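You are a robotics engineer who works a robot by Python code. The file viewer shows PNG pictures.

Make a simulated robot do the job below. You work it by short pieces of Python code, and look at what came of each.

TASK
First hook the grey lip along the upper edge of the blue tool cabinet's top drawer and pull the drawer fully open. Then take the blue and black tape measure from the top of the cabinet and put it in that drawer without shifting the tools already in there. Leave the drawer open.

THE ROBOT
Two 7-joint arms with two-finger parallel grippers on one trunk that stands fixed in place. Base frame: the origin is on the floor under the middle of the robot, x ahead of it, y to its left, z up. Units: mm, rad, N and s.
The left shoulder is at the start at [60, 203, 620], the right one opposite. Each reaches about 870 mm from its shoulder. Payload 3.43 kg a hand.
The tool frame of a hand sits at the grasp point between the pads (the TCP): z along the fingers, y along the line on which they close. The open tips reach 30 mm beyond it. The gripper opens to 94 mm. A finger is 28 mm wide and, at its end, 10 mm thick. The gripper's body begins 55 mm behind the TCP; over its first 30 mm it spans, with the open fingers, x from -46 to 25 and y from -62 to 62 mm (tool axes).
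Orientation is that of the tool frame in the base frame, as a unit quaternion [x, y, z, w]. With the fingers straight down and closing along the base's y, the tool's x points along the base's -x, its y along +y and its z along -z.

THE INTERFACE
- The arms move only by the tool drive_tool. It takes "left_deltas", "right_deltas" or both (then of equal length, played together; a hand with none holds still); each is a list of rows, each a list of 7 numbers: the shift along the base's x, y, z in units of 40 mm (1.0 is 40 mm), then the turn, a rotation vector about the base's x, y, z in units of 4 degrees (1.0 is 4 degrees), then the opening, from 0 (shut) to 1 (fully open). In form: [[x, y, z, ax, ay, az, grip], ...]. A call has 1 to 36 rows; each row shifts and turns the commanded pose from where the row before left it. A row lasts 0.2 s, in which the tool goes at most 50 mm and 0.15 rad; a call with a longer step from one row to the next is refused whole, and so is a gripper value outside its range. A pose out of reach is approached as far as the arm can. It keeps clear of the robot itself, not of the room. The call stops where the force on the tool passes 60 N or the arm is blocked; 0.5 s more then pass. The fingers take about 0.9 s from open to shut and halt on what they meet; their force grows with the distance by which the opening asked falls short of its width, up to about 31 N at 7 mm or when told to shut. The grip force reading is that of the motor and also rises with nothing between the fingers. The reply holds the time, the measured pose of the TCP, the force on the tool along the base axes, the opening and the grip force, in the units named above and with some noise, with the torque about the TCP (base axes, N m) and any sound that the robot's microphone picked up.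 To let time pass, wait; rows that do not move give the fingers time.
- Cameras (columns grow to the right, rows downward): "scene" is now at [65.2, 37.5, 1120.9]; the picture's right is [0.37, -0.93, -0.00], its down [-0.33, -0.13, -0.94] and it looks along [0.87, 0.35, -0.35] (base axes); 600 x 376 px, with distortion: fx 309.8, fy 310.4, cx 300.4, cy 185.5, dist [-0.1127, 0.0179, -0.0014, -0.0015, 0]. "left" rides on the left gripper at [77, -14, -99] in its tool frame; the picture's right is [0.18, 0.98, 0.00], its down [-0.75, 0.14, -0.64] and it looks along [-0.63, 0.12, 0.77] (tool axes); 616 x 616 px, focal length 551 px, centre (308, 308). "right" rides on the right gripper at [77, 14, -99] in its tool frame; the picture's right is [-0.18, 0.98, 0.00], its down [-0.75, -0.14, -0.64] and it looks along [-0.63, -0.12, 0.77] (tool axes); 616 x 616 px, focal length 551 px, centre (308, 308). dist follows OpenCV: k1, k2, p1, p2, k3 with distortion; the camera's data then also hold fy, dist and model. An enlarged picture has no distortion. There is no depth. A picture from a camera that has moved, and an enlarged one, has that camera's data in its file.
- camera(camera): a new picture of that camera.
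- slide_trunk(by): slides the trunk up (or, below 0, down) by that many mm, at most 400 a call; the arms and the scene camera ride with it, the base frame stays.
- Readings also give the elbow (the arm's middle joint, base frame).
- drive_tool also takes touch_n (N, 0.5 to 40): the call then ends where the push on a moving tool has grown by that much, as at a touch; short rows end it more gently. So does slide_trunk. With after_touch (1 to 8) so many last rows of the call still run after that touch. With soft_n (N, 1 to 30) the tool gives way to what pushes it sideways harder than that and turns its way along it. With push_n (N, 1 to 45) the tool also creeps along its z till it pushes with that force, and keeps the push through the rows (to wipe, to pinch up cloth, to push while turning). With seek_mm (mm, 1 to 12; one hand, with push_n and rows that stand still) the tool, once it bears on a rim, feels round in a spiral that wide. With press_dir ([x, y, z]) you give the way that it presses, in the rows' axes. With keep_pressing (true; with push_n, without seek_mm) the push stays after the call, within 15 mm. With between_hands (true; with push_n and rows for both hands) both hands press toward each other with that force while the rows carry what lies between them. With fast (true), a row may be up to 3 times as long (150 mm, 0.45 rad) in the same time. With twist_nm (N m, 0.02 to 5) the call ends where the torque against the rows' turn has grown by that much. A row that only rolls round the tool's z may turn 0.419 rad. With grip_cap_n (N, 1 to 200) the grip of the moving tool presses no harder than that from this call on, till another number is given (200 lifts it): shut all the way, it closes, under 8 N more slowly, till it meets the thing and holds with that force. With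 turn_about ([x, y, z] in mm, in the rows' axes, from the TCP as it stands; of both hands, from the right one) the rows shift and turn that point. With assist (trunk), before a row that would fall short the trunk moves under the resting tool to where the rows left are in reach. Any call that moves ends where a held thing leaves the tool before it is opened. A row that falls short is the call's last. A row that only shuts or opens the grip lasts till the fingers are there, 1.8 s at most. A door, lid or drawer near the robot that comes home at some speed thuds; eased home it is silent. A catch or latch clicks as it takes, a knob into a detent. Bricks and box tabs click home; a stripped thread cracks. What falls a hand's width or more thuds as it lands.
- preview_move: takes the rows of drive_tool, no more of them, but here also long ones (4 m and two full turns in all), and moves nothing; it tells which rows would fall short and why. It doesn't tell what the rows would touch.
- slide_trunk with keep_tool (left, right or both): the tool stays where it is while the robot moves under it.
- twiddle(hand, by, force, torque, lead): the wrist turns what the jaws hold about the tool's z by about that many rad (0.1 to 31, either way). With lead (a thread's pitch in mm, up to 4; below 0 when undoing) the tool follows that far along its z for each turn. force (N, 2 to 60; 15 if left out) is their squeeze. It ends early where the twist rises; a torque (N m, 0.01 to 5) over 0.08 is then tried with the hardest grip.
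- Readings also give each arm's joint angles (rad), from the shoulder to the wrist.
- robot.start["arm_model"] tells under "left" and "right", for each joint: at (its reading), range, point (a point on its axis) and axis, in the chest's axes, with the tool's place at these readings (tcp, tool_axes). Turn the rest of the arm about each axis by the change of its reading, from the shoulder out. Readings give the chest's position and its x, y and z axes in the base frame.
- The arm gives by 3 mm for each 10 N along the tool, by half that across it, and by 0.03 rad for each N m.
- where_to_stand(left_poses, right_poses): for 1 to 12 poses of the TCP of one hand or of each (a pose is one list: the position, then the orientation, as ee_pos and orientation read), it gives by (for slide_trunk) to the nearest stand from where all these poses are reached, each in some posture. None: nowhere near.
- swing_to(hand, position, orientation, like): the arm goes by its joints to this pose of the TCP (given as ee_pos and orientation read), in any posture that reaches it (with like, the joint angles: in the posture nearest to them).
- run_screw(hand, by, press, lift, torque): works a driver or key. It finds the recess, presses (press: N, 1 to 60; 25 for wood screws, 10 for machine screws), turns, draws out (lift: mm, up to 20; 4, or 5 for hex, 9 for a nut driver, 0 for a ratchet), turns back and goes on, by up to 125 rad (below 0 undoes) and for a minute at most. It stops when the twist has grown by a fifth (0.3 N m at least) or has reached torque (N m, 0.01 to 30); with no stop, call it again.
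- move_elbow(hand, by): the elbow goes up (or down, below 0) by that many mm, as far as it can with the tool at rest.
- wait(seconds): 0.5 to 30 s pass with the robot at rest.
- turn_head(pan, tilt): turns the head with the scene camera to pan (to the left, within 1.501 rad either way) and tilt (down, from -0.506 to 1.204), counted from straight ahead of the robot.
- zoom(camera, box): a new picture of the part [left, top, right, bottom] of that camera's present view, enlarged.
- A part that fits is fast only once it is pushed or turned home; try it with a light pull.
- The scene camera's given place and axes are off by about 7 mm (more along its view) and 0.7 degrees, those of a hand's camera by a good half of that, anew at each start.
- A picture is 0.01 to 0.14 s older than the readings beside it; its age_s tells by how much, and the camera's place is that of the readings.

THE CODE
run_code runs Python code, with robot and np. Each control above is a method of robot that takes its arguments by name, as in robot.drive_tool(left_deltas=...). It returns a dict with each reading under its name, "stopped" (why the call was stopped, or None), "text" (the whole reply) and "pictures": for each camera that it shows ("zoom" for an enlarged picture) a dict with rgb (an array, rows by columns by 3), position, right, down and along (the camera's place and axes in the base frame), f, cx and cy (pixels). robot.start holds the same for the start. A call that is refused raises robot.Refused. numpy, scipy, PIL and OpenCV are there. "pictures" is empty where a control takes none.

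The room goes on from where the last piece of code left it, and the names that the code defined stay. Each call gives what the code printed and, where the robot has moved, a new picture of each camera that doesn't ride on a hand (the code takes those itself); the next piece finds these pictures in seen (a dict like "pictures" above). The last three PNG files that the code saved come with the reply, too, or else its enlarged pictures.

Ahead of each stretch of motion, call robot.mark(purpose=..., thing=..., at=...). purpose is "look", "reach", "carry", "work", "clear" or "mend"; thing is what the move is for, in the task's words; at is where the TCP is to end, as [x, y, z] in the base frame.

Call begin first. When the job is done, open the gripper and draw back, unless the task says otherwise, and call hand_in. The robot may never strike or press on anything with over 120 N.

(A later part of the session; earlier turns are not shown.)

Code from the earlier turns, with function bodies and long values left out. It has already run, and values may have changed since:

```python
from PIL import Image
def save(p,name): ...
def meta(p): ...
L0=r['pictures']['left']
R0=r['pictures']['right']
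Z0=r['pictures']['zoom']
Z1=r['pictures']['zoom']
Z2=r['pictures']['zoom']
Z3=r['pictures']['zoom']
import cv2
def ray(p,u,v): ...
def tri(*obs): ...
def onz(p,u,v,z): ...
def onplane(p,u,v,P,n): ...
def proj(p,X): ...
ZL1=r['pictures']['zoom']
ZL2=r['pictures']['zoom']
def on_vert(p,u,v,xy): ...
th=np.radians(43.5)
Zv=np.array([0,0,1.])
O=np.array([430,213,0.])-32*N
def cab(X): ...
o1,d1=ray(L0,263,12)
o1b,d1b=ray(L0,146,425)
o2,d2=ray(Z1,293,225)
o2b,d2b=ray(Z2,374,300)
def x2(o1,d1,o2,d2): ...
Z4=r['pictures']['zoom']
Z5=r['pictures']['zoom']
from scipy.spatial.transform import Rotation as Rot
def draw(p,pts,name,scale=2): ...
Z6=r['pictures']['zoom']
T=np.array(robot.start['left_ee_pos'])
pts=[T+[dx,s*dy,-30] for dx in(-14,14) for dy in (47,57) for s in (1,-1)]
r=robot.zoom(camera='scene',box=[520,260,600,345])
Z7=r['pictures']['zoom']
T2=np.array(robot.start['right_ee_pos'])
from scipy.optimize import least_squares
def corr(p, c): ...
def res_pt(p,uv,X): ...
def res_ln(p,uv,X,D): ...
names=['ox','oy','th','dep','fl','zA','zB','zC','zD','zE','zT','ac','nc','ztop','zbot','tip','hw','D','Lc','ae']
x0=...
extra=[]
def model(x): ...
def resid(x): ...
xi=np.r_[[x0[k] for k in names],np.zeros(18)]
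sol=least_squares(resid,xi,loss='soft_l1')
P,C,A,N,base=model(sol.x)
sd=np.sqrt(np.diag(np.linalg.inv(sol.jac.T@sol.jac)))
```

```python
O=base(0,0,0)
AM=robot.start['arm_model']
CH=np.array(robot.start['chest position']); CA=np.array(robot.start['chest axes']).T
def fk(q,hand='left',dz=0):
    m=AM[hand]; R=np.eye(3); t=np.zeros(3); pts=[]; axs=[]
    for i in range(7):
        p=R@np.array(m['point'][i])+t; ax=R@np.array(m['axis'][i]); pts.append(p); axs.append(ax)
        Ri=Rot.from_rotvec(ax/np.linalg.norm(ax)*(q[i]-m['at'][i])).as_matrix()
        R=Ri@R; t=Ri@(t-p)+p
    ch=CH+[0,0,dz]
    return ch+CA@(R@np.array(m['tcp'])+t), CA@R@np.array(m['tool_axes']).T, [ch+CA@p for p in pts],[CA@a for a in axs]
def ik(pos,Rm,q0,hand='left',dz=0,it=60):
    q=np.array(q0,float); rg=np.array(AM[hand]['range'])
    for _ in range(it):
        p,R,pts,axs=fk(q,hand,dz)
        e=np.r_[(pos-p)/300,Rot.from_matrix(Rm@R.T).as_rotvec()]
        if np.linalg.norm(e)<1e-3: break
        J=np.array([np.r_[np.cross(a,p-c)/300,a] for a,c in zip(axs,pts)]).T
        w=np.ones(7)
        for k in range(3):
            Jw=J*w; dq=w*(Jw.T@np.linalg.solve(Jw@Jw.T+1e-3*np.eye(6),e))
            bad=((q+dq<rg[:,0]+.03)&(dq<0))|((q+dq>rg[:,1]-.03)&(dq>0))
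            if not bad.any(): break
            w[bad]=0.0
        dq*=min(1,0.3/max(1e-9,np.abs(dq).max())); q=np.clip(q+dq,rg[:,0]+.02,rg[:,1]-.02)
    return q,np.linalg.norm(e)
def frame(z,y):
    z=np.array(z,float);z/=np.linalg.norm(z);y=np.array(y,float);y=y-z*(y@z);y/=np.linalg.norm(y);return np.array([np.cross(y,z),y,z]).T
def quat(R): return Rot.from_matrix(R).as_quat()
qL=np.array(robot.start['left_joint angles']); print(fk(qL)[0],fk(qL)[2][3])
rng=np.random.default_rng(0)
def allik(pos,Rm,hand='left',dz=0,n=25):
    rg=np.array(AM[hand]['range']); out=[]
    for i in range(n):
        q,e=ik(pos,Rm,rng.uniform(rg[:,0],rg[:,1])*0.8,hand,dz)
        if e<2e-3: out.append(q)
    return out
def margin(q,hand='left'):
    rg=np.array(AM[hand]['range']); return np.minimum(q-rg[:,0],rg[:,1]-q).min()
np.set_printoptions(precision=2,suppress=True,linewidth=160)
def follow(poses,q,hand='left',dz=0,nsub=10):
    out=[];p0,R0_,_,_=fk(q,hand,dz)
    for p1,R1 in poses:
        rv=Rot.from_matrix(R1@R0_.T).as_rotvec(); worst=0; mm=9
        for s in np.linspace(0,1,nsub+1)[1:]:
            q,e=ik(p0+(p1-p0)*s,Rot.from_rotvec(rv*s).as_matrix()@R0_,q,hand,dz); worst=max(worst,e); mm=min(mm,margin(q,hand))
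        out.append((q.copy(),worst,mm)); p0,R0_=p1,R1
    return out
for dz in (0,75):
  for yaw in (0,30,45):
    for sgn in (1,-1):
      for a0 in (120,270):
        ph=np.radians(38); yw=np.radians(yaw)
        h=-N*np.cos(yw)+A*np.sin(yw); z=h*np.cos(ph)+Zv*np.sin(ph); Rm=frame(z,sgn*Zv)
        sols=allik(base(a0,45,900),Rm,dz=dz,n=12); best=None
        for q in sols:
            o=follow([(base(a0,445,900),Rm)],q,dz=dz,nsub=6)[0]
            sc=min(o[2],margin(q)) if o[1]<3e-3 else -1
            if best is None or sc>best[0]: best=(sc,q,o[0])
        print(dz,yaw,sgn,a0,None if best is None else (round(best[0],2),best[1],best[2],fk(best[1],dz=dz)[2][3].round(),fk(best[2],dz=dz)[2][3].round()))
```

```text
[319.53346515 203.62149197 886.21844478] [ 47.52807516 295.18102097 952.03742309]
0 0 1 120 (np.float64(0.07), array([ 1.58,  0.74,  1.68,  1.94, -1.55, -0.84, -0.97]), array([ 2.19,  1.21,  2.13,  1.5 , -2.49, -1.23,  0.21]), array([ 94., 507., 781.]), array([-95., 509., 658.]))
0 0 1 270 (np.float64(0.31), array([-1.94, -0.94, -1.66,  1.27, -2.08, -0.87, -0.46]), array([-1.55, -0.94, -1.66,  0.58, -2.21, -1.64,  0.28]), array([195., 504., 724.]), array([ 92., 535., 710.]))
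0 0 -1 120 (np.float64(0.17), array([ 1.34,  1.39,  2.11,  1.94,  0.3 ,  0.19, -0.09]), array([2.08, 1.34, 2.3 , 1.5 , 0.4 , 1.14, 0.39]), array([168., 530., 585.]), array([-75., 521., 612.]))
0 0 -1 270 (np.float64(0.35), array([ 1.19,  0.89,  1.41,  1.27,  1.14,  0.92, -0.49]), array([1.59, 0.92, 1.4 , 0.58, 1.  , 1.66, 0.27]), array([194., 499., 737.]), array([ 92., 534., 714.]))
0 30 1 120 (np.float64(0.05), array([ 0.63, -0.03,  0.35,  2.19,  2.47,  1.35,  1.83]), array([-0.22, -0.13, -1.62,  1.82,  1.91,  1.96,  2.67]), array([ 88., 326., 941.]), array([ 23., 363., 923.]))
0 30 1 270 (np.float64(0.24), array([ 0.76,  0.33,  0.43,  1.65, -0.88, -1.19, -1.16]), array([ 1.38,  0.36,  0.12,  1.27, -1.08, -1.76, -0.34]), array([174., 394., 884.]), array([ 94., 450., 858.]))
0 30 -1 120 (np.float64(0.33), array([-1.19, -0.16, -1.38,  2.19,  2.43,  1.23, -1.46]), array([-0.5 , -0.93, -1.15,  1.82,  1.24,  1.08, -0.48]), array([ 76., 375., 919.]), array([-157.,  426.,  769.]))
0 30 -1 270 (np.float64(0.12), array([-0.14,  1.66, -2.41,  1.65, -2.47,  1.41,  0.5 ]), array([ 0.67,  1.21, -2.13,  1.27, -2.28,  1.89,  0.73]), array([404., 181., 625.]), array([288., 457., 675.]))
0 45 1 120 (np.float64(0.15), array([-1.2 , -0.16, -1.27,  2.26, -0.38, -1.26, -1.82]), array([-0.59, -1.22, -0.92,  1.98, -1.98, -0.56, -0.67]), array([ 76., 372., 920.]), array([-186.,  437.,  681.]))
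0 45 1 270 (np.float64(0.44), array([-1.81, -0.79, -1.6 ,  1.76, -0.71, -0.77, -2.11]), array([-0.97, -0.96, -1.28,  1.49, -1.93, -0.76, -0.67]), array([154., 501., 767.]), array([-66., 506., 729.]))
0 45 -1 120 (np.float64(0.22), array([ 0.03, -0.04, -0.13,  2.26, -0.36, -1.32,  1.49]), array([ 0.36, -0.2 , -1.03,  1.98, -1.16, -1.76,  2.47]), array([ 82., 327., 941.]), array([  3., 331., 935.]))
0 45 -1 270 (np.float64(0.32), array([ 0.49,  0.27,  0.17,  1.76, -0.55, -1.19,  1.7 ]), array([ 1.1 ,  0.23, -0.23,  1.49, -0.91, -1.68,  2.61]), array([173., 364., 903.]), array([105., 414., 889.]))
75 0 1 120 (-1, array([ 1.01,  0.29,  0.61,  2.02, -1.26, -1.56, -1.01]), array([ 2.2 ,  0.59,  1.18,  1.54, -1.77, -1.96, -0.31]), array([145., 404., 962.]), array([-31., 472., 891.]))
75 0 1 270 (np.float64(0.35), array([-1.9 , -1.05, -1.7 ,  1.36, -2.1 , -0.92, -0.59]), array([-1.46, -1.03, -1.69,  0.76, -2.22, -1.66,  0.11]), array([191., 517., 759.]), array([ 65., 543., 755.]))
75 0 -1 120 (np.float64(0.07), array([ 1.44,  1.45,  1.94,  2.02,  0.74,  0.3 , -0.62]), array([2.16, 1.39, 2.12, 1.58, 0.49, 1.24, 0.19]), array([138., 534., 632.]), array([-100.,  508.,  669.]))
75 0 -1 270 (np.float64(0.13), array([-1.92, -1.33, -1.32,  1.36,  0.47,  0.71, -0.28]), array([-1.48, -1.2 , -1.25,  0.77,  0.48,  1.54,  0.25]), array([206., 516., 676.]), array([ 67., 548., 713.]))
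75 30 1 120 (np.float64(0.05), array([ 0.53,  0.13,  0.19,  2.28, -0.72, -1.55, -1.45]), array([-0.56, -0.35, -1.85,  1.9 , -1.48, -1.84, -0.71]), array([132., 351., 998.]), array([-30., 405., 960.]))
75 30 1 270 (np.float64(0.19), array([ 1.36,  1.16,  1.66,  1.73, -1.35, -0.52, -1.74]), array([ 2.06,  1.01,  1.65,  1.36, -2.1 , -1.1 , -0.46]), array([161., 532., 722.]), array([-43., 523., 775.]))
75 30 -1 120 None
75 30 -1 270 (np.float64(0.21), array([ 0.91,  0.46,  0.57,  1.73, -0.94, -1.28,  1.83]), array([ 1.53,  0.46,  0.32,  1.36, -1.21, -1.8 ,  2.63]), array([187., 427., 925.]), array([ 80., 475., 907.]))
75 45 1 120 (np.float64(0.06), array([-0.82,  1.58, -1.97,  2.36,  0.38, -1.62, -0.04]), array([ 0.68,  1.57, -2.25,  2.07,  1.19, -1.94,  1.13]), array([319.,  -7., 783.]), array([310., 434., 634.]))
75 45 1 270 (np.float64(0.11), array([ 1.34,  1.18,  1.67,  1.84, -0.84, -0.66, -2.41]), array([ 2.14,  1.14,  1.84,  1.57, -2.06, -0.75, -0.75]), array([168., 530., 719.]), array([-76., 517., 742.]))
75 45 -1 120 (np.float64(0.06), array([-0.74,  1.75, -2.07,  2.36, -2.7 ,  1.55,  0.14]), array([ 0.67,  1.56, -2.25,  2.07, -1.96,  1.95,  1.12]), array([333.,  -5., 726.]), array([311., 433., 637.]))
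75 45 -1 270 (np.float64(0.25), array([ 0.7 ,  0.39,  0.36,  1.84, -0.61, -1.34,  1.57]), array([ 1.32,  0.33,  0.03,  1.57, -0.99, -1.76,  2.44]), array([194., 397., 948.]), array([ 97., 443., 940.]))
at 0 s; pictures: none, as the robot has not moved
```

```python
def boxd(X,lo,hi):
    c=np.array([(X-O)@A,(X-O)@N,X[2]]); d=np.maximum(np.maximum(np.array(lo)-c,c-np.array(hi)),0); return np.linalg.norm(d)
def boxes(opn=0):
    b={'cab':([-49,-455,100],[640,0,971]),'lips':([0,0,330],[592,34,835]),'handle':([-135,-420,860],[-49,-30,925])}
    b['drawer']=([-25,0,836],[616,opn,930]); b['lip']=([0,opn,904],[592,opn+34,929]); return b
def clear(q,hand='left',dz=0,opn=0,w=94):
    p,R,pts,_=fk(q,hand,dz); S=[]
    for s in np.linspace(0,1,8): S.append(('upper',pts[1]+(pts[3]-pts[1])*s,55)); S.append(('fore',pts[3]+(pts[5]-pts[3])*s,52))
    for s in np.linspace(0,1,4): S.append(('wrist',pts[5]+(p-R[:,2]*110-pts[5])*s,48))
    for x in(-46,25):
        for y in(-62,0,62):
            for z in(-55,-85): S.append(('body',p+R@[x,y,z],0))
    S.append(('cam',p+R@[77,-14 if hand=='left' else 14,-105],30))
    for x in(-14,14):
        for y in(-w/2-10,-w/2,w/2,w/2+10): S.append(('tip',p+R@[x,y,28],0))
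    out={}
    for nm,X,r in S:
        for k,(lo,hi) in boxes(opn).items():
            d=boxd(X,lo,hi)-r
            if nm not in out or d<out[nm][0]: out[nm]=(int(d),k)
    return out
ph=np.radians(47); dH=-N*np.cos(ph)+Zv*np.sin(ph); RH=frame(dH,-Zv)
def tcp_for_tip(a,n,z): return base(a,n,z)-RH@[0,47,28]   # inner tip edge of the lower finger
a0=255
pre=tcp_for_tip(a0,65,880); print(pre,cab(pre),quat(RH))
for seed in ([1.19,0.89,1.41,1.27,1.14,0.92,-0.49],[1.0,1.1,1.8,1.27,0.7,0.7,-0.3],[1.2,0.7,1.1,1.27,1.5,1.1,-0.7]):
    qp,e=ik(pre,RH,seed); print('q',qp,e,fk(qp)[2][3])
    o=follow([(tcp_for_tip(a0,15,895),RH),(tcp_for_tip(a0,15,920),RH),(tcp_for_tip(a0,215,920),RH),(tcp_for_tip(a0,435,920),RH)],qp)
    for (q,w_,m),op in zip(o,(0,0,200,420)): print('  ',q,round(w_,3),round(m,2),fk(q)[2][3].round(),clear(q,opn=op))
qp,e=ik(pre,RH,[1.19,0.89,1.41,1.27,1.14,0.92,-0.49])
for s in np.linspace(0,1,11):
    q=qL+(qp-qL)*s; print(round(s,1),cab(fk(q)[0]),clear(q))
def rows_to(p0,R0_,p1,R1,g0,g1,n):
    rv=Rot.from_matrix(R1@R0_.T).as_rotvec()
    return [list(np.r_[(np.array(p1)-p0)/40/n,np.degrees(rv)/4/n,g0+(g1-g0)*(i+1)/n]) for i in range(n)]
RL0=Rot.from_quat(robot.start['left_orientation']).as_matrix()
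r=robot.preview_move(left_deltas=rows_to(T,RL0,pre,RH,1,1,20)+rows_to(pre,RH,tcp_for_tip(a0,15,920),RH,1,1,2)+rows_to(pre,RH,pre+N*420,RH,1,1,10)); print(r)
```

```text
[559.85 454.19 891.58] [255.  118.5 891.6] [ 0.14 -0.34  0.86 -0.35]
q [ 1.39  0.96  1.53  1.42  1.23  1.01 -0.59] 3.985922685983893e-06 [146.45 524.74 711.76]
   [ 1.26  0.96  1.52  1.38  1.25  0.94 -0.64] 0.0 0.87 [181. 512. 715.] {'upper': (290, 'lips'), 'fore': (122, 'lips'), 'wrist': (61, 'lips'), 'body': (26, 'lips'), 'cam': (86, 'lips'), 'tip': (7, 'cab')}
   [ 1.24  0.92  1.53  1.34  1.26  0.92 -0.6 ] 0.0 0.99 [183. 507. 728.] {'upper': (288, 'lips'), 'fore': (122, 'lips'), 'wrist': (62, 'lips'), 'body': (30, 'lips'), 'cam': (89, 'lips'), 'tip': (0, 'lip')}
   [ 1.66  0.87  1.61  1.3   1.19  1.2  -0.26] 0.0 0.59 [ 72. 527. 739.] {'upper': (231, 'drawer'), 'fore': (160, 'lip'), 'wrist': (73, 'lip'), 'body': (60, 'drawer'), 'cam': (92, 'lip'), 'tip': (0, 'lip')}
   [1.64 0.94 1.52 0.58 1.07 1.61 0.33] 0.0 0.4 [ 79. 535. 712.] {'upper': (99, 'drawer'), 'fore': (102, 'drawer'), 'wrist': (73, 'lip'), 'body': (60, 'drawer'), 'cam': (92, 'lip'), 'tip': (0, 'lip')}
q [ 1.34  1.25  1.89  1.42  0.73  0.75 -0.36] 0.00011539791831122774 [166.27 531.91 625.82]
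   [ 1.22  1.24  1.87  1.38  0.73  0.68 -0.41] 0.0 0.68 [203. 517. 633.] {'upper': (281, 'lips'), 'fore': (122, 'lips'), 'wrist': (61, 'lips'), 'body': (26, 'lips'), 'cam': (86, 'lips'), 'tip': (7, 'cab')}
   [ 1.2   1.2   1.88  1.34  0.74  0.67 -0.37] 0.0 0.68 [207. 514. 651.] {'upper': (280, 'lips'), 'fore': (122, 'lips'), 'wrist': (62, 'lips'), 'body': (30, 'lips'), 'cam': (89, 'lips'), 'tip': (0, 'lip')}
   [ 1.6   1.13  1.95  1.3   0.74  0.97 -0.08] 0.0 0.61 [ 86. 545. 664.] {'upper': (250, 'drawer'), 'fore': (160, 'lip'), 'wrist': (73, 'lip'), 'body': (60, 'drawer'), 'cam': (92, 'lip'), 'tip': (0, 'lip')}
   [1.62 1.05 1.91 0.58 0.67 1.51 0.41] 0.0 0.49 [ 81. 541. 689.] {'upper': (117, 'drawer'), 'fore': (121, 'drawer'), 'wrist': (73, 'lip'), 'body': (60, 'drawer'), 'cam': (92, 'lip'), 'tip': (0, 'lip')}
q [ 1.32  0.71  1.18  1.42  1.55  1.28 -0.64] 0.000130636164622208 [151.41 495.54 779.33]
   [ 1.19  0.73  1.17  1.38  1.56  1.19 -0.69] 0.0 0.74 [181. 485. 778.] {'upper': (285, 'lips'), 'fore': (122, 'lips'), 'wrist': (61, 'lips'), 'body': (26, 'lips'), 'cam': (86, 'lips'), 'tip': (7, 'cab')}
   [ 1.18  0.7   1.18  1.34  1.57  1.16 -0.64] 0.0 0.82 [181. 480. 788.] {'upper': (284, 'lips'), 'fore': (122, 'lips'), 'wrist': (62, 'lips'), 'body': (30, 'lips'), 'cam': (89, 'lips'), 'tip': (0, 'lip')}
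   [ 1.61  0.63  1.22  1.3   1.53  1.46 -0.32] 0.0 0.55 [ 87. 496. 801.] {'upper': (202, 'drawer'), 'fore': (160, 'lip'), 'wrist': (73, 'lip'), 'body': (60, 'drawer'), 'cam': (92, 'lip'), 'tip': (0, 'lip')}
   [1.61 0.84 1.14 0.58 1.42 1.71 0.29] 0.0 0.3 [ 84. 529. 732.] {'upper': (78, 'drawer'), 'fore': (81, 'drawer'), 'wrist': (73, 'lip'), 'body': (60, 'drawer'), 'cam': (92, 'lip'), 'tip': (0, 'lip')}
0.0 [-92.  106.  886.2] {'upper': (311, 'cab'), 'fore': (114, 'cab'), 'wrist': (69, 'cab'), 'body': (60, 'cab'), 'cam': (155, 'cab'), 'tip': (85, 'handle')}
0.1 [-87.   61.4 860.7] {'upper': (307, 'lip'), 'fore': (68, 'cab'), 'wrist': (25, 'cab'), 'body': (22, 'handle'), 'cam': (114, 'cab'), 'tip': (46, 'handle')}
0.2 [-81.9  23.7 842.3] {'upper': (278, 'lip'), 'fore': (32, 'cab'), 'wrist': (-4, 'lip'), 'body': (0, 'handle'), 'cam': (81, 'cab'), 'tip': (21, 'handle')}
0.3 [-73.3  -6.9 833.3] {'upper': (258, 'lip'), 'fore': (8, 'cab'), 'wrist': (-35, 'lip'), 'body': (0, 'handle'), 'cam': (52, 'lip'), 'tip': (0, 'cab')}
0.4 [-57.2 -29.8 834.4] {'upper': (249, 'lip'), 'fore': (-15, 'lip'), 'wrist': (-48, 'lip'), 'body': (0, 'cab'), 'cam': (25, 'lip'), 'tip': (0, 'handle')}
0.5 [-30.3 -43.3 844.3] {'upper': (251, 'lips'), 'fore': (-13, 'lip'), 'wrist': (-38, 'lip'), 'body': (0, 'cab'), 'cam': (20, 'lip'), 'tip': (0, 'handle')}
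0.6 [  9.2 -44.8 859.8] {'upper': (258, 'lips'), 'fore': (12, 'lip'), 'wrist': (-18, 'drawer'), 'body': (0, 'cab'), 'cam': (28, 'lips'), 'tip': (0, 'cab')}
0.7 [ 61.2 -31.4 876.7] {'upper': (269, 'lips'), 'fore': (38, 'lips'), 'wrist': (-17, 'lips'), 'body': (0, 'cab'), 'cam': (35, 'lips'), 'tip': (0, 'cab')}
0.8 [123.   -0.5 890.2] {'upper': (281, 'lips'), 'fore': (75, 'lips'), 'wrist': (5, 'lips'), 'body': (0, 'cab'), 'cam': (56, 'lips'), 'tip': (0, 'cab')}
0.9 [189.7  49.5 896.3] {'upper': (293, 'lips'), 'fore': (120, 'lips'), 'wrist': (51, 'lips'), 'body': (10, 'lips'), 'cam': (90, 'lips'), 'tip': (0, 'cab')}
1.0 [255.  118.5 891.6] {'upper': (304, 'lips'), 'fore': (172, 'lips'), 'wrist': (111, 'lips'), 'body': (76, 'lips'), 'cam': (136, 'lips'), 'tip': (38, 'lip')}
{'stopped': None, 'text': 'every row is in reach', 'every row is in reach': '', 'pictures': {}}
at 0 s; pictures: scene
```

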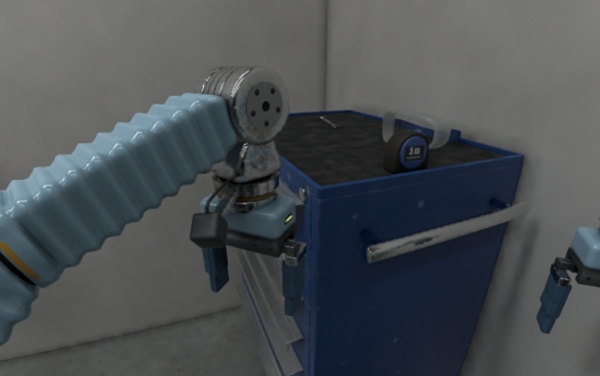

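```python
def bez(ps,s):
    ps=[np.array(p,float) for p in ps]
    while len(ps)>1: ps=[a+(b-a)*s for a,b in zip(ps,ps[1:])]
    return ps[0]
def slerp(Ra,Rb,s): return Rot.from_rotvec(Rot.from_matrix(Rb@Ra.T).as_rotvec()*s).as_matrix()@Ra
def mkrows(p0,R0_,poses):
    rows=[]
    for p,R,g in poses:
        rows.append([float(v) for v in np.r_[(p-p0)/40,np.degrees(Rot.from_matrix(R@R0_.T).as_rotvec())/4,g]]); p0,R0_=p,R
    return rows
def sim(poses,q,hand='left',dz=0,opn=0,every=2):
    for i,(p,R,g) in enumerate(poses):
        q,e=ik(p,R,q,hand,dz)
        if i%every==every-1 or i==len(poses)-1:
            c=clear(q,hand,dz,opn,w=94*g); print(i,cab(p),q,'e%.3f m%.2f'%(e,margin(q,hand)),'el',cab(fk(q,hand,dz)[2][3]).round(),{k:v[0] for k,v in c.items()})
    return q
def ease(n):
    v=np.minimum(1,np.minimum(np.arange(1,n+1),np.arange(n,0,-1))/3.); return np.cumsum(v)/v.sum()
path1=[(bez([T,base(20,260,880),base(255,220,870),pre],s),slerp(RL0,RH,s),1) for s in ease(22)]
rows1=mkrows(T,RL0,path1); print(np.abs(np.linalg.norm(np.array(rows1)[:,:3],axis=1)).max()*40,np.radians(np.linalg.norm(np.array(rows1)[:,3:6],axis=1).max()*4))
q=sim(path1,qL)
print(robot.preview_move(left_deltas=rows1)['text'])
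```

```text
27.099800347636833 0.12246159656291206
1 [-74.4 126.4 884. ] [ 0.31 -0.22  0.56  1.5  -0.13  1.84  0.21] e0.000 m0.17 el [-245.  375.  952.] {'upper': 311, 'fore': 138, 'wrist': 93, 'body': 64, 'cam': 170, 'tip': 91}
3 [-34.6 161.8 882.4] [ 0.36 -0.28  0.29  1.51  0.08  1.76 -0.03] e0.000 m0.24 el [-257.  386.  949.] {'upper': 311, 'fore': 191, 'wrist': 126, 'body': 86, 'cam': 195, 'tip': 98}
5 [  9.4 186.6 880.8] [ 0.4  -0.24  0.06  1.46  0.29  1.75 -0.21] e0.000 m0.26 el [-240.  386.  948.] {'upper': 311, 'fore': 236, 'wrist': 167, 'body': 123, 'cam': 219, 'tip': 96}
7 [ 55.4 201.7 879.4] [ 0.44 -0.14 -0.12  1.39  0.54  1.78 -0.35] e0.000 m0.22 el [-205.  379.  944.] {'upper': 311, 'fore': 273, 'wrist': 199, 'body': 158, 'cam': 243, 'tip': 112}
9 [101.3 207.9 878.5] [ 0.5  -0.   -0.24  1.32  0.82  1.85 -0.43] e0.000 m0.16 el [-162.  369.  934.] {'upper': 311, 'fore': 290, 'wrist': 219, 'body': 184, 'cam': 259, 'tip': 125}
11 [144.8 206.  878.3] [ 0.57  0.14 -0.29  1.25  1.1   1.9  -0.44] e0.000 m0.10 el [-119.  361.  916.] {'upper': 291, 'fore': 286, 'wrist': 226, 'body': 201, 'cam': 262, 'tip': 132}
13 [184.  196.7 878.9] [ 0.62  0.26 -0.29  1.22  1.36  1.92 -0.41] e0.000 m0.09 el [-84. 355. 896.] {'upper': 276, 'fore': 277, 'wrist': 222, 'body': 202, 'cam': 254, 'tip': 129}
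15 [216.5 181.  880.7] [ 0.64  0.34 -0.24  1.23  1.59  1.88 -0.39] e0.000 m0.12 el [-59. 349. 879.] {'upper': 263, 'fore': 268, 'wrist': 204, 'body': 176, 'cam': 232, 'tip': 103}
17 [240.3 159.6 883.9] [ 0.64  0.4  -0.17  1.28  1.8   1.83 -0.41] e0.000 m0.18 el [-44. 341. 867.] {'upper': 253, 'fore': 254, 'wrist': 174, 'body': 141, 'cam': 200, 'tip': 74}
19 [253.3 133.2 888.6] [ 0.61  0.44 -0.09  1.37  2.    1.78 -0.47] e0.000 m0.23 el [-36. 330. 861.] {'upper': 242, 'fore': 202, 'wrist': 134, 'body': 99, 'cam': 159, 'tip': 49}
21 [255.  118.5 891.6] [ 0.59  0.45 -0.05  1.42  2.11  1.76 -0.52] e0.000 m0.24 el [-34. 323. 860.] {'upper': 237, 'fore': 172, 'wrist': 111, 'body': 76, 'cam': 136, 'tip': 38}
every row is in reach
at 0 s; pictures: scene
```

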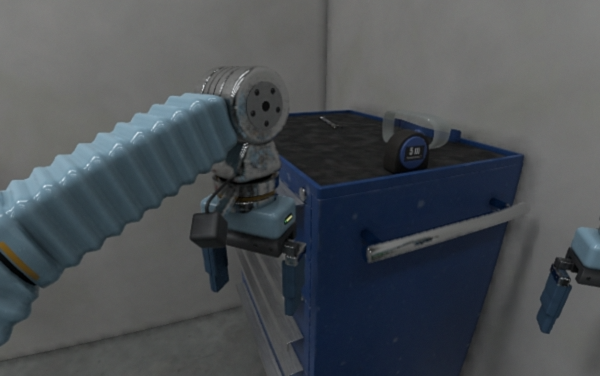

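```python
def state(r,hand='left'):
    p=np.array(r[hand+'_ee_pos']);R=Rot.from_quat(r[hand+'_orientation']).as_matrix();return p,R,np.array(r[hand+'_joint angles'])
def show(r,hand='left'):
    p,R,q=state(r,hand); F=np.array(r[hand+'_force'])
    print('t',r['time'],'stopped',r['stopped'],'| tcp',p,'cab',cab(p),'| F(a,n,z)',np.array([F@A,F@N,F[2]]),'tq',r[hand+'_ft_torque'],'| w',r[hand+'_width'],r[hand+'_grasp_force'],'| q',q,'elbow',cab(r[hand+'_elbow']),'chest',r.get('chest position'), {k:v for k,v in r.items() if 'sound' in k or 'heard' in k})
robot.mark(purpose='reach',thing="grey lip of the top drawer",at=[float(v) for v in tcp_for_tip(a0,15,920)])
r=robot.drive_tool(left_deltas=rows1); show(r); print(r['text']); rP=r
L1=robot.camera(camera='left')['pictures']['left']; save(L1,'L1.png')
Z8=robot.zoom(camera='scene',box=[170,110,350,260])['pictures']['zoom']; save(Z8,'Z8.png')
```

```text
t 5.6 stopped None | tcp [559.2 454.6 894. ] cab [254.8 119.2 894. ] | F(a,n,z) [0.07 0.35 0.7 ] tq [-0.02, 0.01, 0.01] | w 93.9 0.0 | q [ 0.6   0.43 -0.04  1.43  2.1   1.76 -0.51] elbow [-38.  323.  862.5] chest [1.4, 1.3, 618.4] {}
time: 5.6
left_ee_pos: [559.2, 454.6, 894.0]
left_orientation: [0.139, -0.34, 0.862, -0.35]
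left_force: [-0.2, 0.3, 0.7]
left_ft_torque: [-0.02, 0.01, 0.01]
left_width: 93.9
left_grasp_force: 0.0
left_joint angles: [0.597, 0.435, -0.04, 1.428, 2.105, 1.759, -0.511]
left_elbow: [207.1, 397.0, 862.5]
right_ee_pos: [425.1, -201.7, 857.0]
right_orientation: [-0.001, 1.0, 0.001, -0.001]
right_force: [0.6, 0.0, 0.2]
right_ft_torque: [0.0, 0.01, 0.0]
right_width: 93.8
right_grasp_force: 0.1
right_joint angles: [-0.375, 0.143, 0.028, 1.279, -0.339, 1.845, 0.33]
right_elbow: [135.8, -287.1, 946.3]
left joints allow a turn about the tool's z of: [2.618, -3.491]
trunk travel left (down, up): [-175.0, 75.0]
chest position: [1.4, 1.3, 618.4]
chest axes: [[1.0, 0.0, -0.0022], [0.0, 1.0, -0.0009], [0.0022, 0.0009, 1.0]]
head pan, tilt: [0.38, 0.358]
at 6 s; pictures: scene, L1.png, Z8.png
```

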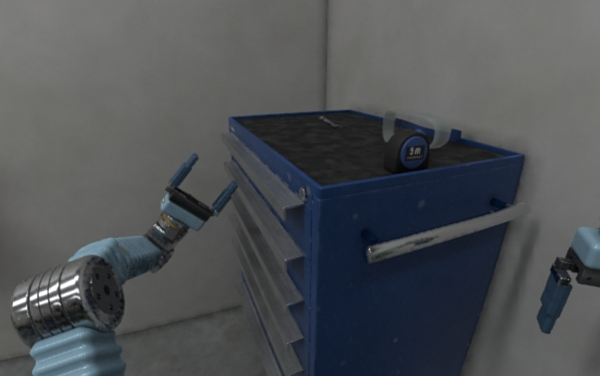

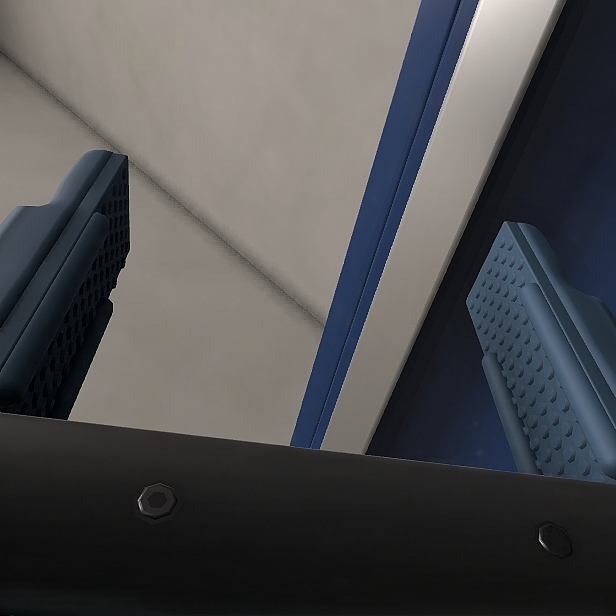

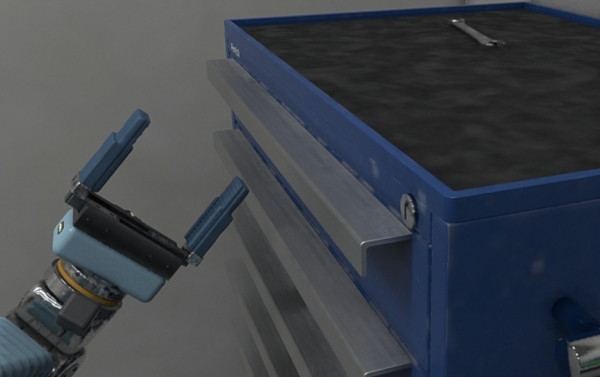

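```python
Z9=robot.zoom(camera='scene',box=[265,175,335,235])['pictures']['zoom']; save(Z9,'Z9.png')
Z10=robot.zoom(camera='scene',box=[170,110,270,210])['pictures']['zoom']; save(Z10,'Z10.png')
print(meta(Z9),meta(L1))
g=L1['rgb'].astype(float).mean(2)
for v in (10,100,200,300,400,440):
    row=g[v]; d=np.diff(row); idx=np.argsort(-np.abs(d[280:]))[:6]+280
    print(v,sorted([(int(i),int(d[i])) for i in idx]))
pts=[base(a,n,z) for a in range(0,600,30) for n,z in((P['dep'],P['zT']),(P['dep'],P['zT']-P['fl']),(P['nc'],P['ztop']))]
draw(corr(L1,C['l']),pts,'c.png',scale=1.5)
```

```text
{'position': array([  65.9,   38.4, 1120.9]), 'right': array([ 0.37, -0.93,  0.  ]), 'down': array([-0.33, -0.13, -0.94]), 'along': array([ 0.87,  0.35, -0.35]), 'f': 1936.9, 'cx': 302.3, 'cy': 65.6, 'age_s': 0.051} {'position': array([448.2, 457.9, 831.7]), 'right': array([ 0.37, -0.64, -0.67]), 'down': array([ 0.31,  0.76, -0.57]), 'along': array([0.88, 0.  , 0.48]), 'f': 551.1, 'cx': 308.0, 'cy': 308.0, 'age_s': 0.039}
10 [(417, -49), (418, -42), (457, 49), (475, 108), (551, -41), (561, -66)]
100 [(391, -96), (426, 50), (442, 27), (443, 96), (513, -31), (521, -35)]
200 [(361, -101), (393, 35), (406, -22), (407, 137), (470, -30), (477, -62)]
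300 [(332, -81), (359, 61), (372, 83), (465, 83), (546, 84), (560, 69)]
400 [(302, -97), (325, 52), (336, 92), (388, -63), (493, 40), (599, 86)]
440 [(290, -83), (312, 34), (321, 26), (322, 61), (370, -50), (529, 41)]
at 6 s; pictures: Z9.png, Z10.png, c.png
```

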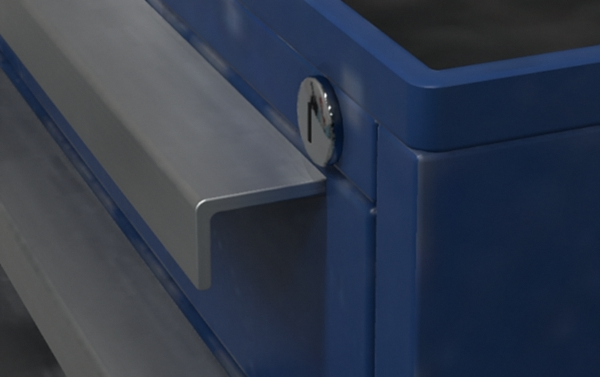

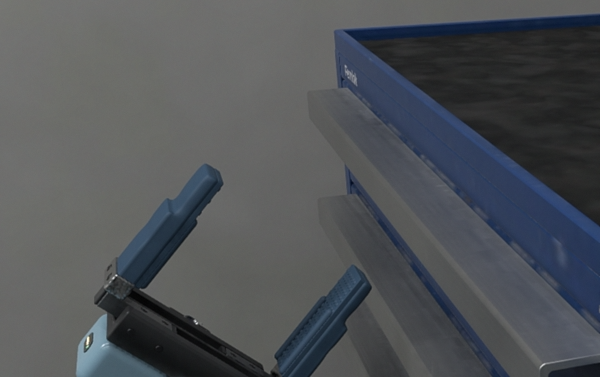

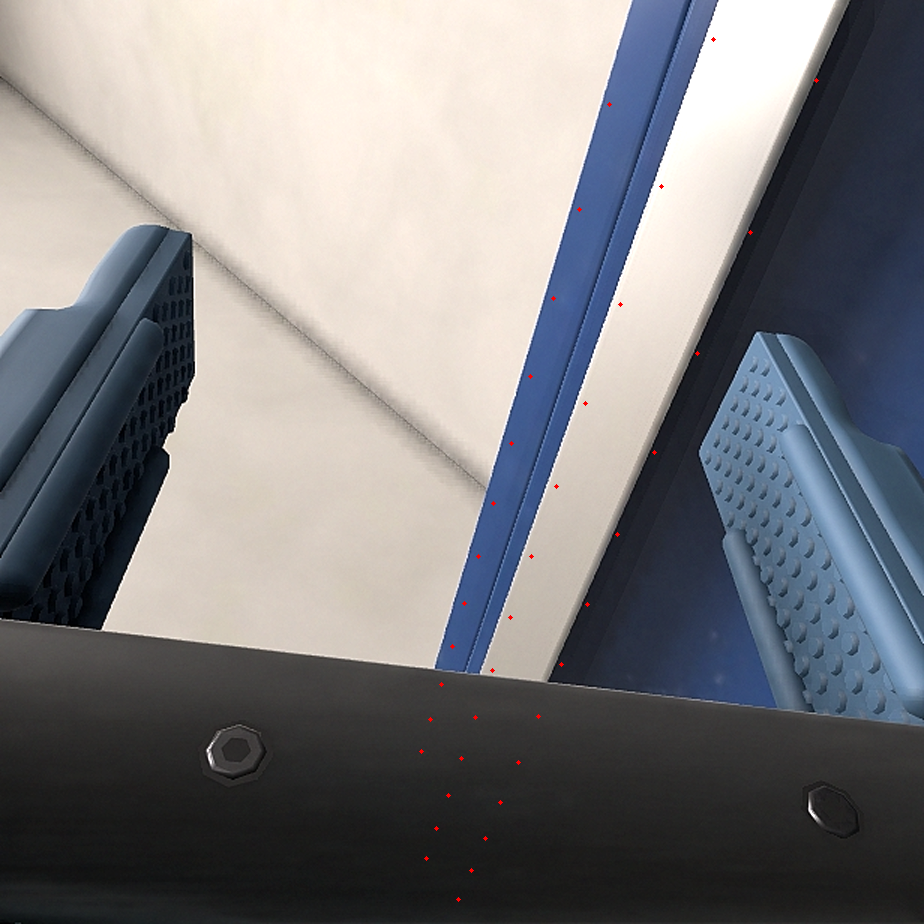

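```python
pP,RP,qP=state(rP)
def ex1(P,B,a,n,pt,ln,R):
    d=P['dep'];f=P['fl'];zT=P['zT']
    for uv in [(475.5,10),(407.5,200),(322.3,440)]: ln(L1,'l',uv,B(0,d-0.8,zT-0.8),a,1.5)
    for uv in [(561.5,10),(477.5,200),(370.5,440)]: ln(L1,'l',uv,B(0,d-2.2,zT-f),a,1.5)
    for uv in [(418,10),(361.5,200),(290.5,440)]: ln(L1,'l',uv,B(0,P['nc']+1,P['ztop']),a,3)
    pt(Z9,'s',(195,201),B(0,d,zT));pt(Z9,'s',(198,291),B(0,d,zT-f));pt(Z9,'s',(325,179),B(0,0,zT))
    pt(Z10,'s',(307,90),B(P['Lc']+2*P['ac'],d,zT));pt(Z10,'s',(308,119),B(P['Lc']+2*P['ac'],d,zT-f),1.5);pt(Z10,'s',(347,88),B(P['Lc']+2*P['ac'],0,zT))
    pt(Z10,'s',(318,198),B(P['Lc']+2*P['ac'],d,P['zE']));pt(Z10,'s',(336,30),B(P['Lc']+P['ac'],P['nc'],P['ztop']),2)
    pt(Z8,'s',(411,364),B(0,0,P['zE']),2)
    pt(Z10,'s',(353,265),pP+RP@[P['hw'],47,P['tip']],2.5);pt(Z10,'s',(217,172),pP+RP@[P['hw'],-47,P['tip']],4)
extra[:]=[ex1]
sol=least_squares(resid,sol.x,loss='soft_l1'); P,C,A,N,base=model(sol.x); O=base(0,0,0)
sd=np.sqrt(np.diag(np.linalg.inv(sol.jac.T@sol.jac)))
print({k:(float(round(v,1)),float(round(s,1))) for (k,v),s in zip(P.items(),sd)});print({k:v.round(2) for k,v in C.items()});print(resid(sol.x).round(1))
print('tip now',cab(pP+RP@[0,47,28]))
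draw(corr(Z10,C['s']),[pP+RP@[x,y,P['tip']] for x in(-14,14) for y in(-57,-47,47,57)],'a.png')
pth=[(tcp_for_tip(a0,15,895),RH,1)]+[(tcp_for_tip(a0,15+d,920),RH,1) for d in range(0,421,30)]
q=qP
for i,(p,R,g) in enumerate(pth):
    q,e=ik(p,R,q); op=max(0,(i-1)*30); print(op,q,round(e,3),round(margin(q),2),cab(fk(q)[2][3]),{k:v for k,v in clear(q,opn=op).items() if k in('upper','fore')})
```

```text
{'ox': (457.3, 2.2), 'oy': (192.3, 0.5), 'th': (44.7, 0.2), 'dep': (33.0, 0.5), 'fl': (23.9, 0.5), 'zA': (352.2, 6.6), 'zB': (555.6, 3.6), 'zC': (648.5, 2.6), 'zD': (741.3, 1.8), 'zE': (834.5, 1.1), 'zT': (928.5, 0.7), 'ac': (-47.6, 1.3), 'nc': (-2.1, 1.2), 'ztop': (970.3, 1.3), 'zbot': (127.9, 11.0), 'tip': (27.9, 1.3), 'hw': (13.8, 0.3), 'D': (455.6, 3.1), 'Lc': (678.0, 9.1), 'ae': (-24.0, 10.0)}
{'s': array([ 0.4 , -0.41, -6.53, -0.56, -0.4 , -0.04]), 'l': array([-1.45, -1.85,  4.56,  0.24,  0.28, -0.24]), 'r': array([-0.66,  1.35, -2.15, -0.03, -0.06, -0.36])}
[-0.1  0.9 -0.  -0.9 -0.4  0.3 -0.3  1.   0.2 -0.7  3.1 -0.1 -1.5  0.2  0.5  0.2  0.  -1.1  0.1  0.1  0.2 -0.  -0.5 -0.6 -0.6  0.2  1.2 -0.2  0.1  0.6  1.9
 -0.2  0.  -0.  -0.9  0.5 -0.4  1.   0.1 -0.1 -0.6 -0.   0.  -1.1 -0.6 -0.8 -0.3 -0.5  0.6 -0.6 -0.1  0.6 -0.1 -0.4  0.3  0.3 -0.1 -0.6  0.   0.5  0.1 -0.1
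 -1.   1.4  0.1 -0.   0.2 -1.3  0.6  0.8  1.   0.3 -0.2 -0.1  1.2 -1.3 -0.4  0.2  0.2  0.7  0.2  0.2 -0.1 -1.8  0.5  0.9  0.9 -0.5 -0.6 -0.1 -0.   0.1  0.2
  0.4  0.2  0.1  0.2 -0.  -0.   0.1  0.3  0.7 -0.2 -0.1 -0.3 -0.2  0.  -0.3 -0.1 -0.  -0.4  1.   3.6  0.6  2.2  0.3  0.   0.1 -0.1 -1.1 -1.2 -0.9 -0.1 -0.6
 -0.8  1.3  1.   1.1 -1.  -0.3  0.6 -0.6 -0.1 -0.2 -1.4]
tip now [256.4  61.4 882.3]
0 [ 0.52  0.46 -0.01  1.39  2.12  1.67 -0.55] 0.0 0.34 [-28.3 306.1 860.6] {'upper': (219, 'lips'), 'fore': (122, 'lips')}
0 [ 0.51  0.44 -0.01  1.35  2.12  1.62 -0.51] 0.0 0.39 [-34.3 306.9 866.5] {'upper': (221, 'lips'), 'fore': (122, 'lips')}
30 [ 0.55  0.41 -0.02  1.37  2.12  1.67 -0.47] 0.0 0.34 [-38.9 318.4 869.8] {'upper': (204, 'lip'), 'fore': (152, 'lips')}
60 [ 0.6   0.39 -0.04  1.38  2.12  1.71 -0.43] 0.0 0.29 [-42.9 328.8 872. ] {'upper': (185, 'lip'), 'fore': (160, 'lip')}
90 [ 0.65  0.38 -0.05  1.38  2.12  1.76 -0.39] 0.0 0.25 [-46.  338.4 873. ] {'upper': (166, 'lip'), 'fore': (156, 'lip')}
120 [ 0.7   0.37 -0.07  1.37  2.12  1.81 -0.34] 0.0 0.2 [-48.1 347.3 872.9] {'upper': (146, 'lip'), 'fore': (143, 'lip')}
150 [ 0.75  0.36 -0.08  1.36  2.13  1.85 -0.28] 0.0 0.15 [-49.1 355.8 871.6] {'upper': (126, 'lip'), 'fore': (126, 'lip')}
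180 [ 0.8   0.37 -0.1   1.33  2.14  1.9  -0.23] 0.0 0.11 [-48.9 364.  869.1] {'upper': (106, 'lip'), 'fore': (108, 'lip')}
210 [ 0.85  0.37 -0.11  1.29  2.16  1.94 -0.17] 0.0 0.07 [-47.5 372.4 865.1] {'upper': (87, 'lip'), 'fore': (90, 'lip')}
240 [ 0.91  0.39 -0.12  1.25  2.18  1.97 -0.11] 0.0 0.03 [-45.  381.1 859.5] {'upper': (69, 'lip'), 'fore': (72, 'lip')}
270 [ 1.06  0.41  0.02  1.19  2.15  1.97 -0.06] 0.0 0.04 [-44.7 400.7 850.6] {'upper': (64, 'lip'), 'fore': (67, 'lip')}
300 [ 1.19  0.44  0.14  1.12  2.12  1.97 -0.01] 0.0 0.04 [-43.7 419.  839.7] {'upper': (60, 'lip'), 'fore': (63, 'lip')}
330 [1.29 0.49 0.22 1.04 2.1  1.96 0.05] 0.0 0.04 [-41.7 435.6 826.6] {'upper': (50, 'drawer'), 'fore': (55, 'drawer')}
360 [1.36 0.54 0.28 0.93 2.09 1.96 0.12] 0.0 0.05 [-38.  450.3 810.7] {'upper': (39, 'drawer'), 'fore': (42, 'drawer')}
390 [1.39 0.6  0.28 0.8  2.11 1.96 0.22] 0.0 0.05 [-31.3 461.9 791.1] {'upper': (30, 'drawer'), 'fore': (33, 'drawer')}
420 [1.41 0.7  0.29 0.61 2.13 1.93 0.33] 0.001 0.08 [-21.4 473.2 762.4] {'upper': (35, 'drawer'), 'fore': (38, 'drawer')}
at 6 s; pictures: a.png
```

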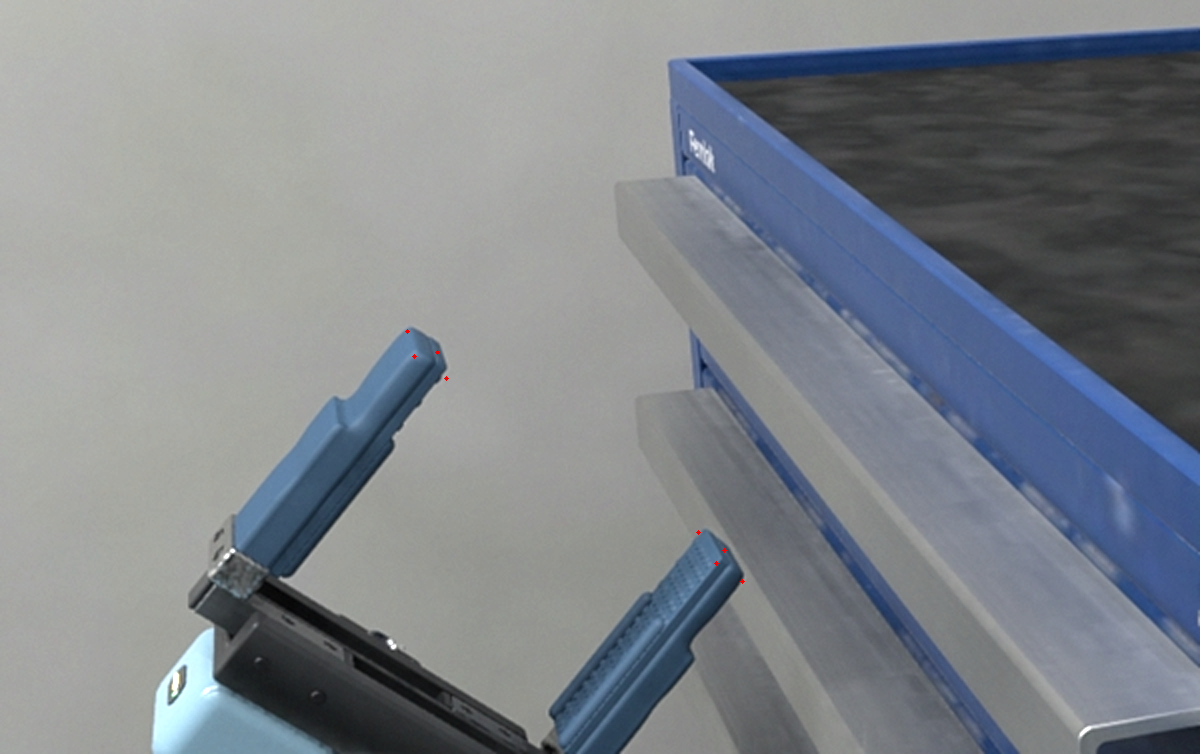

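```python
dH=-N*np.cos(ph)+Zv*np.sin(ph); RH=frame(dH,-Zv)
robot.mark(purpose='reach',thing="grey lip of the top drawer",at=[float(v) for v in tcp_for_tip(a0,15,920)])
r=robot.move_elbow(hand='left',by=-90); show(r)
p,R,q=state(r)
for d in (0,120,240,300,360,420):
    for dd in np.linspace(max(0,d-60),d,3): q,e=ik(tcp_for_tip(a0,15+dd,920),RH,q)
    print(d,q,round(e,3),round(margin(q),2),cab(fk(q)[2][3]),{k:v for k,v in clear(q,opn=d).items() if k in('upper','fore')})
print('tip',cab(p+R@[0,47,28]))
```

```text
t 7.6 stopped None | tcp [559.2 455.  893.8] cab [257.1 115.2 893.8] | F(a,n,z) [-0.07 -0.64  0.  ] tq [0.01, -0.03, 0.02] | w 93.9 0.0 | q [ 1.34  0.72  1.22  1.43  1.53  1.25 -0.64] elbow [ -6.3 435.  780. ] chest [0.8, 1.0, 618.1] {}
0 [ 1.21  0.71  1.22  1.36  1.56  1.14 -0.65] 0.0 0.87 [  4.2 405.2 785.2] {'upper': (285, 'lips'), 'fore': (122, 'lips')}
120 [ 1.5   0.64  1.27  1.38  1.54  1.32 -0.47] 0.0 0.68 [-35.2 459.1 799.2] {'upper': (255, 'drawer'), 'fore': (160, 'lip')}
240 [ 1.7   0.65  1.27  1.26  1.49  1.49 -0.25] 0.0 0.51 [-60.3 493.7 794.4] {'upper': (180, 'drawer'), 'fore': (160, 'lip')}
300 [ 1.74  0.69  1.26  1.13  1.47  1.57 -0.11] 0.0 0.44 [-63.9 506.2 783.1] {'upper': (145, 'drawer'), 'fore': (159, 'lip')}
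360 [1.74 0.75 1.23 0.94 1.44 1.63 0.05] 0.0 0.37 [-58.8 514.1 764.7] {'upper': (110, 'drawer'), 'fore': (121, 'drawer')}
420 [1.65 0.84 1.19 0.63 1.4  1.7  0.27] 0.001 0.31 [-37.6 510.  735. ] {'upper': (80, 'drawer'), 'fore': (83, 'drawer')}
tip [256.7  61.7 882.1]
at 8 s; pictures: scene
```

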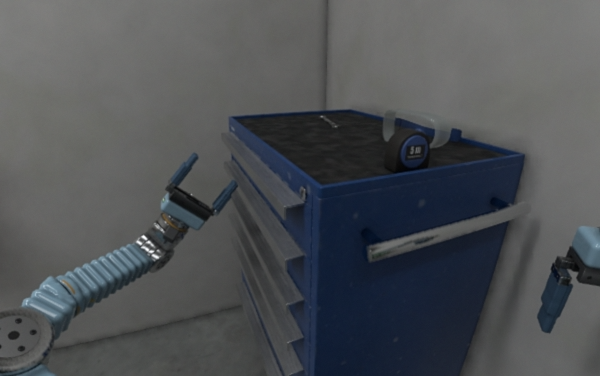

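```python
p,R,q=state(r)
tips=[(52,884),(40,887),(29,891),(20,897),(15.5,904),(14.5,910),(14.5,915),(14.5,919),(14.5,921)]
rows=mkrows(p,R,[(tcp_for_tip(a0+1.5,n,z),RH,1) for n,z in tips])
r=robot.drive_tool(left_deltas=rows,touch_n=4); show(r)
p,R,q=state(r); print('tip',cab(p+R@[0,47,28]))
L2=robot.camera(camera='left')['pictures']['left']; save(L2,'L2.png')
Z=robot.zoom(camera='scene',box=[205,125,315,225])['pictures']['zoom']; save(Z,'Z.png')
```

```text
t 10.8 stopped None | tcp [590.9 420.  931.3] cab [255.1  68.  931.3] | F(a,n,z) [ 0.64  0.07 -1.3 ] tq [-0.01, 0.04, -0.01] | w 93.9 0.1 | q [ 1.2   0.7   1.22  1.35  1.56  1.14 -0.65] elbow [  0.8 404.9 786.4] chest [0.8, 1.0, 618.1] {}
tip [255.1  14.5 919.8]
at 11 s; pictures: scene, L2.png, Z.png
```

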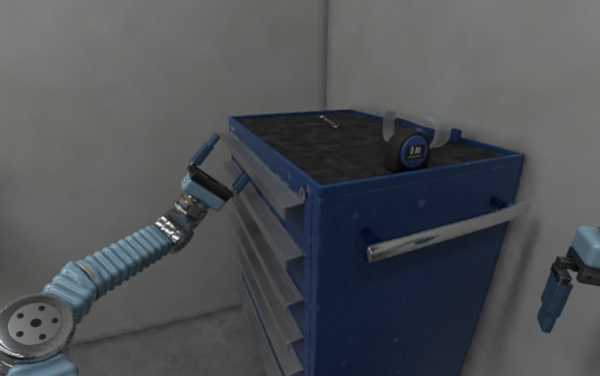

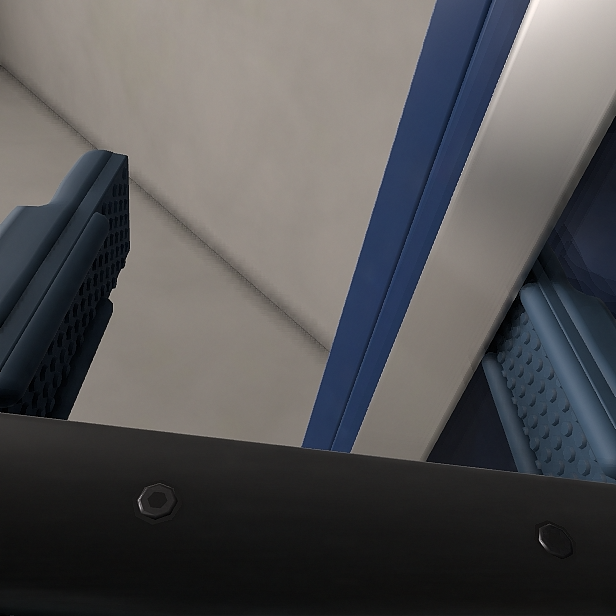

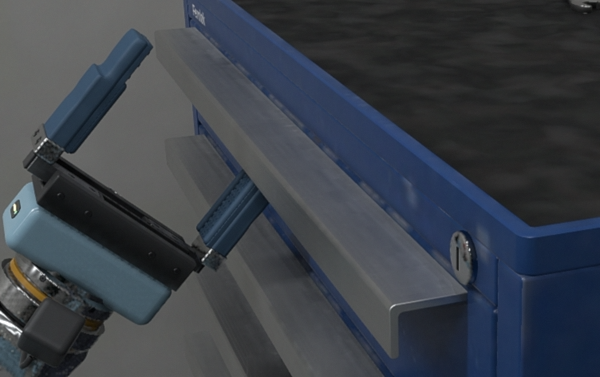

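```python
robot.mark(purpose='work',thing="top drawer",at=[float(v) for v in p+N*380])
def line(d,steps,g=1): return [[float(x) for x in np.r_[np.array(d)*s/40,0,0,0,g]] for s in steps]
pH=p.copy()
r=robot.drive_tool(left_deltas=line(N,[2,3,4,5,5,5,5,5,5,5]),touch_n=35); show(r)
p,R,q=state(r); print('tip',cab(p+R@[0,47,28]))
L2=robot.camera(camera='left')['pictures']['left']; save(L2,'L2.png')
Z=robot.zoom(camera='scene',box=[185,125,315,235])['pictures']['zoom']; save(Z,'Z.png')
```

```text
t 13.3 stopped None | tcp [560.9 450.6 932.2] cab [255.2 110.8 932.2] | F(a,n,z) [-1.12 -2.83 -2.2 ] tq [0.01, 0.0, 0.03] | w 93.9 0.1 | q [ 1.31  0.67  1.23  1.37  1.55  1.21 -0.59] elbow [-12.9 425.4 792.9] chest [0.9, 0.8, 618.1] {}
tip [255.3  57.3 920.7]
at 13 s; pictures: scene, L2.png, Z.png
```

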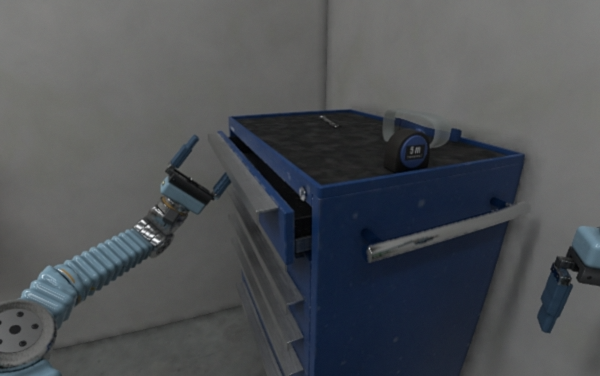

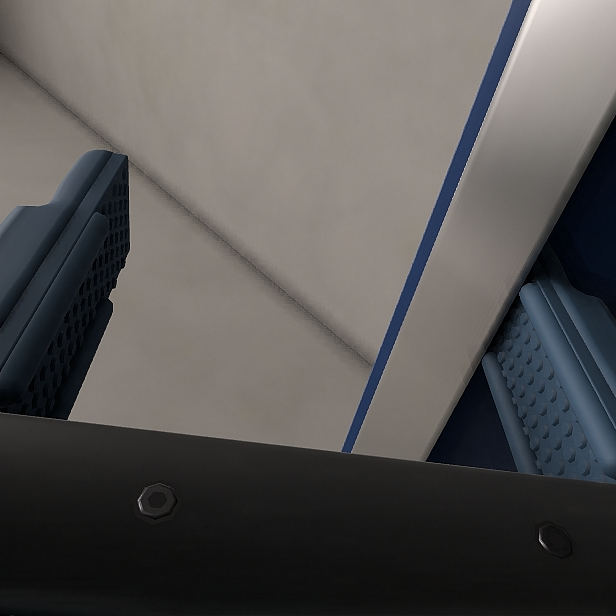

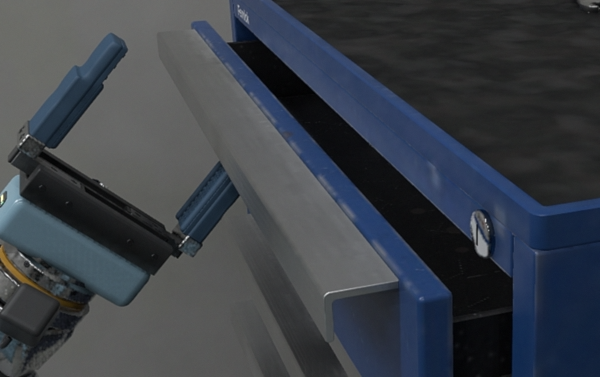

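```python
r=robot.drive_tool(left_deltas=line(N,[5,9,12]+[14]*10+[12,9,5])); show(r)
p,R,q=state(r); F=np.array(r['left_force'])
if r['stopped'] is None and abs(F@N)<12:
    r=robot.drive_tool(left_deltas=line(N,[5]*36),touch_n=12); show(r); print(r['text'][:300])
p,R,q=state(r); print('tip',cab(p+R@[0,47,28]),'pulled',(p-pH)@N)
L2=robot.camera(camera='left')['pictures']['left']; save(L2,'L2.png')
```

```text
t 16.9 stopped None | tcp [427.5 587.1 929.3] cab [256.3 301.7 929.3] | F(a,n,z) [-1.54 -3.4  -7.1 ] tq [0.17, 0.11, 0.01] | w 93.9 0.1 | q [ 1.68  0.64  1.26  1.25  1.5   1.49 -0.25] elbow [-57.4 491.4 794.5] chest [0.8, 1.2, 618.1] {}
t 23.5 stopped stopped in row 31 (left hand): the force on the tool changed by as much as was asked; the commanded pose now lies on the row's line, as far along as the tool got | tcp [327.4 691.3 931.2] cab [258.4 446.2 931.2] | F(a,n,z) [-2.23 -5.67 -4.7 ] tq [0.04, 0.01, 0.01] | w 93.9 0.3 | q [1.71 0.77 1.21 0.85 1.43 1.66 0.11] elbow [-52.2 512.2 755.8] chest [0.7, 1.2, 618.2] {}
time: 23.5
left_ee_pos: [327.4, 691.3, 931.2]
left_orientation: [0.139, -0.34, 0.86, -0.354]
left_force: [2.4, -5.6, -4.7]
left_ft_torque: [0.04, 0.01, 0.01]
left_width: 93.9
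left_grasp_force: 0.3
left_joint angles: [1.71, 0.766, 1.21, 0.853, 1.433, 1.655, 0.11]
left_elbow: [60.1, 519.9, 755.8]
righ
tip [258.5 392.7 919.5] pulled 378.186080705409
at 24 s; pictures: scene, L2.png
```

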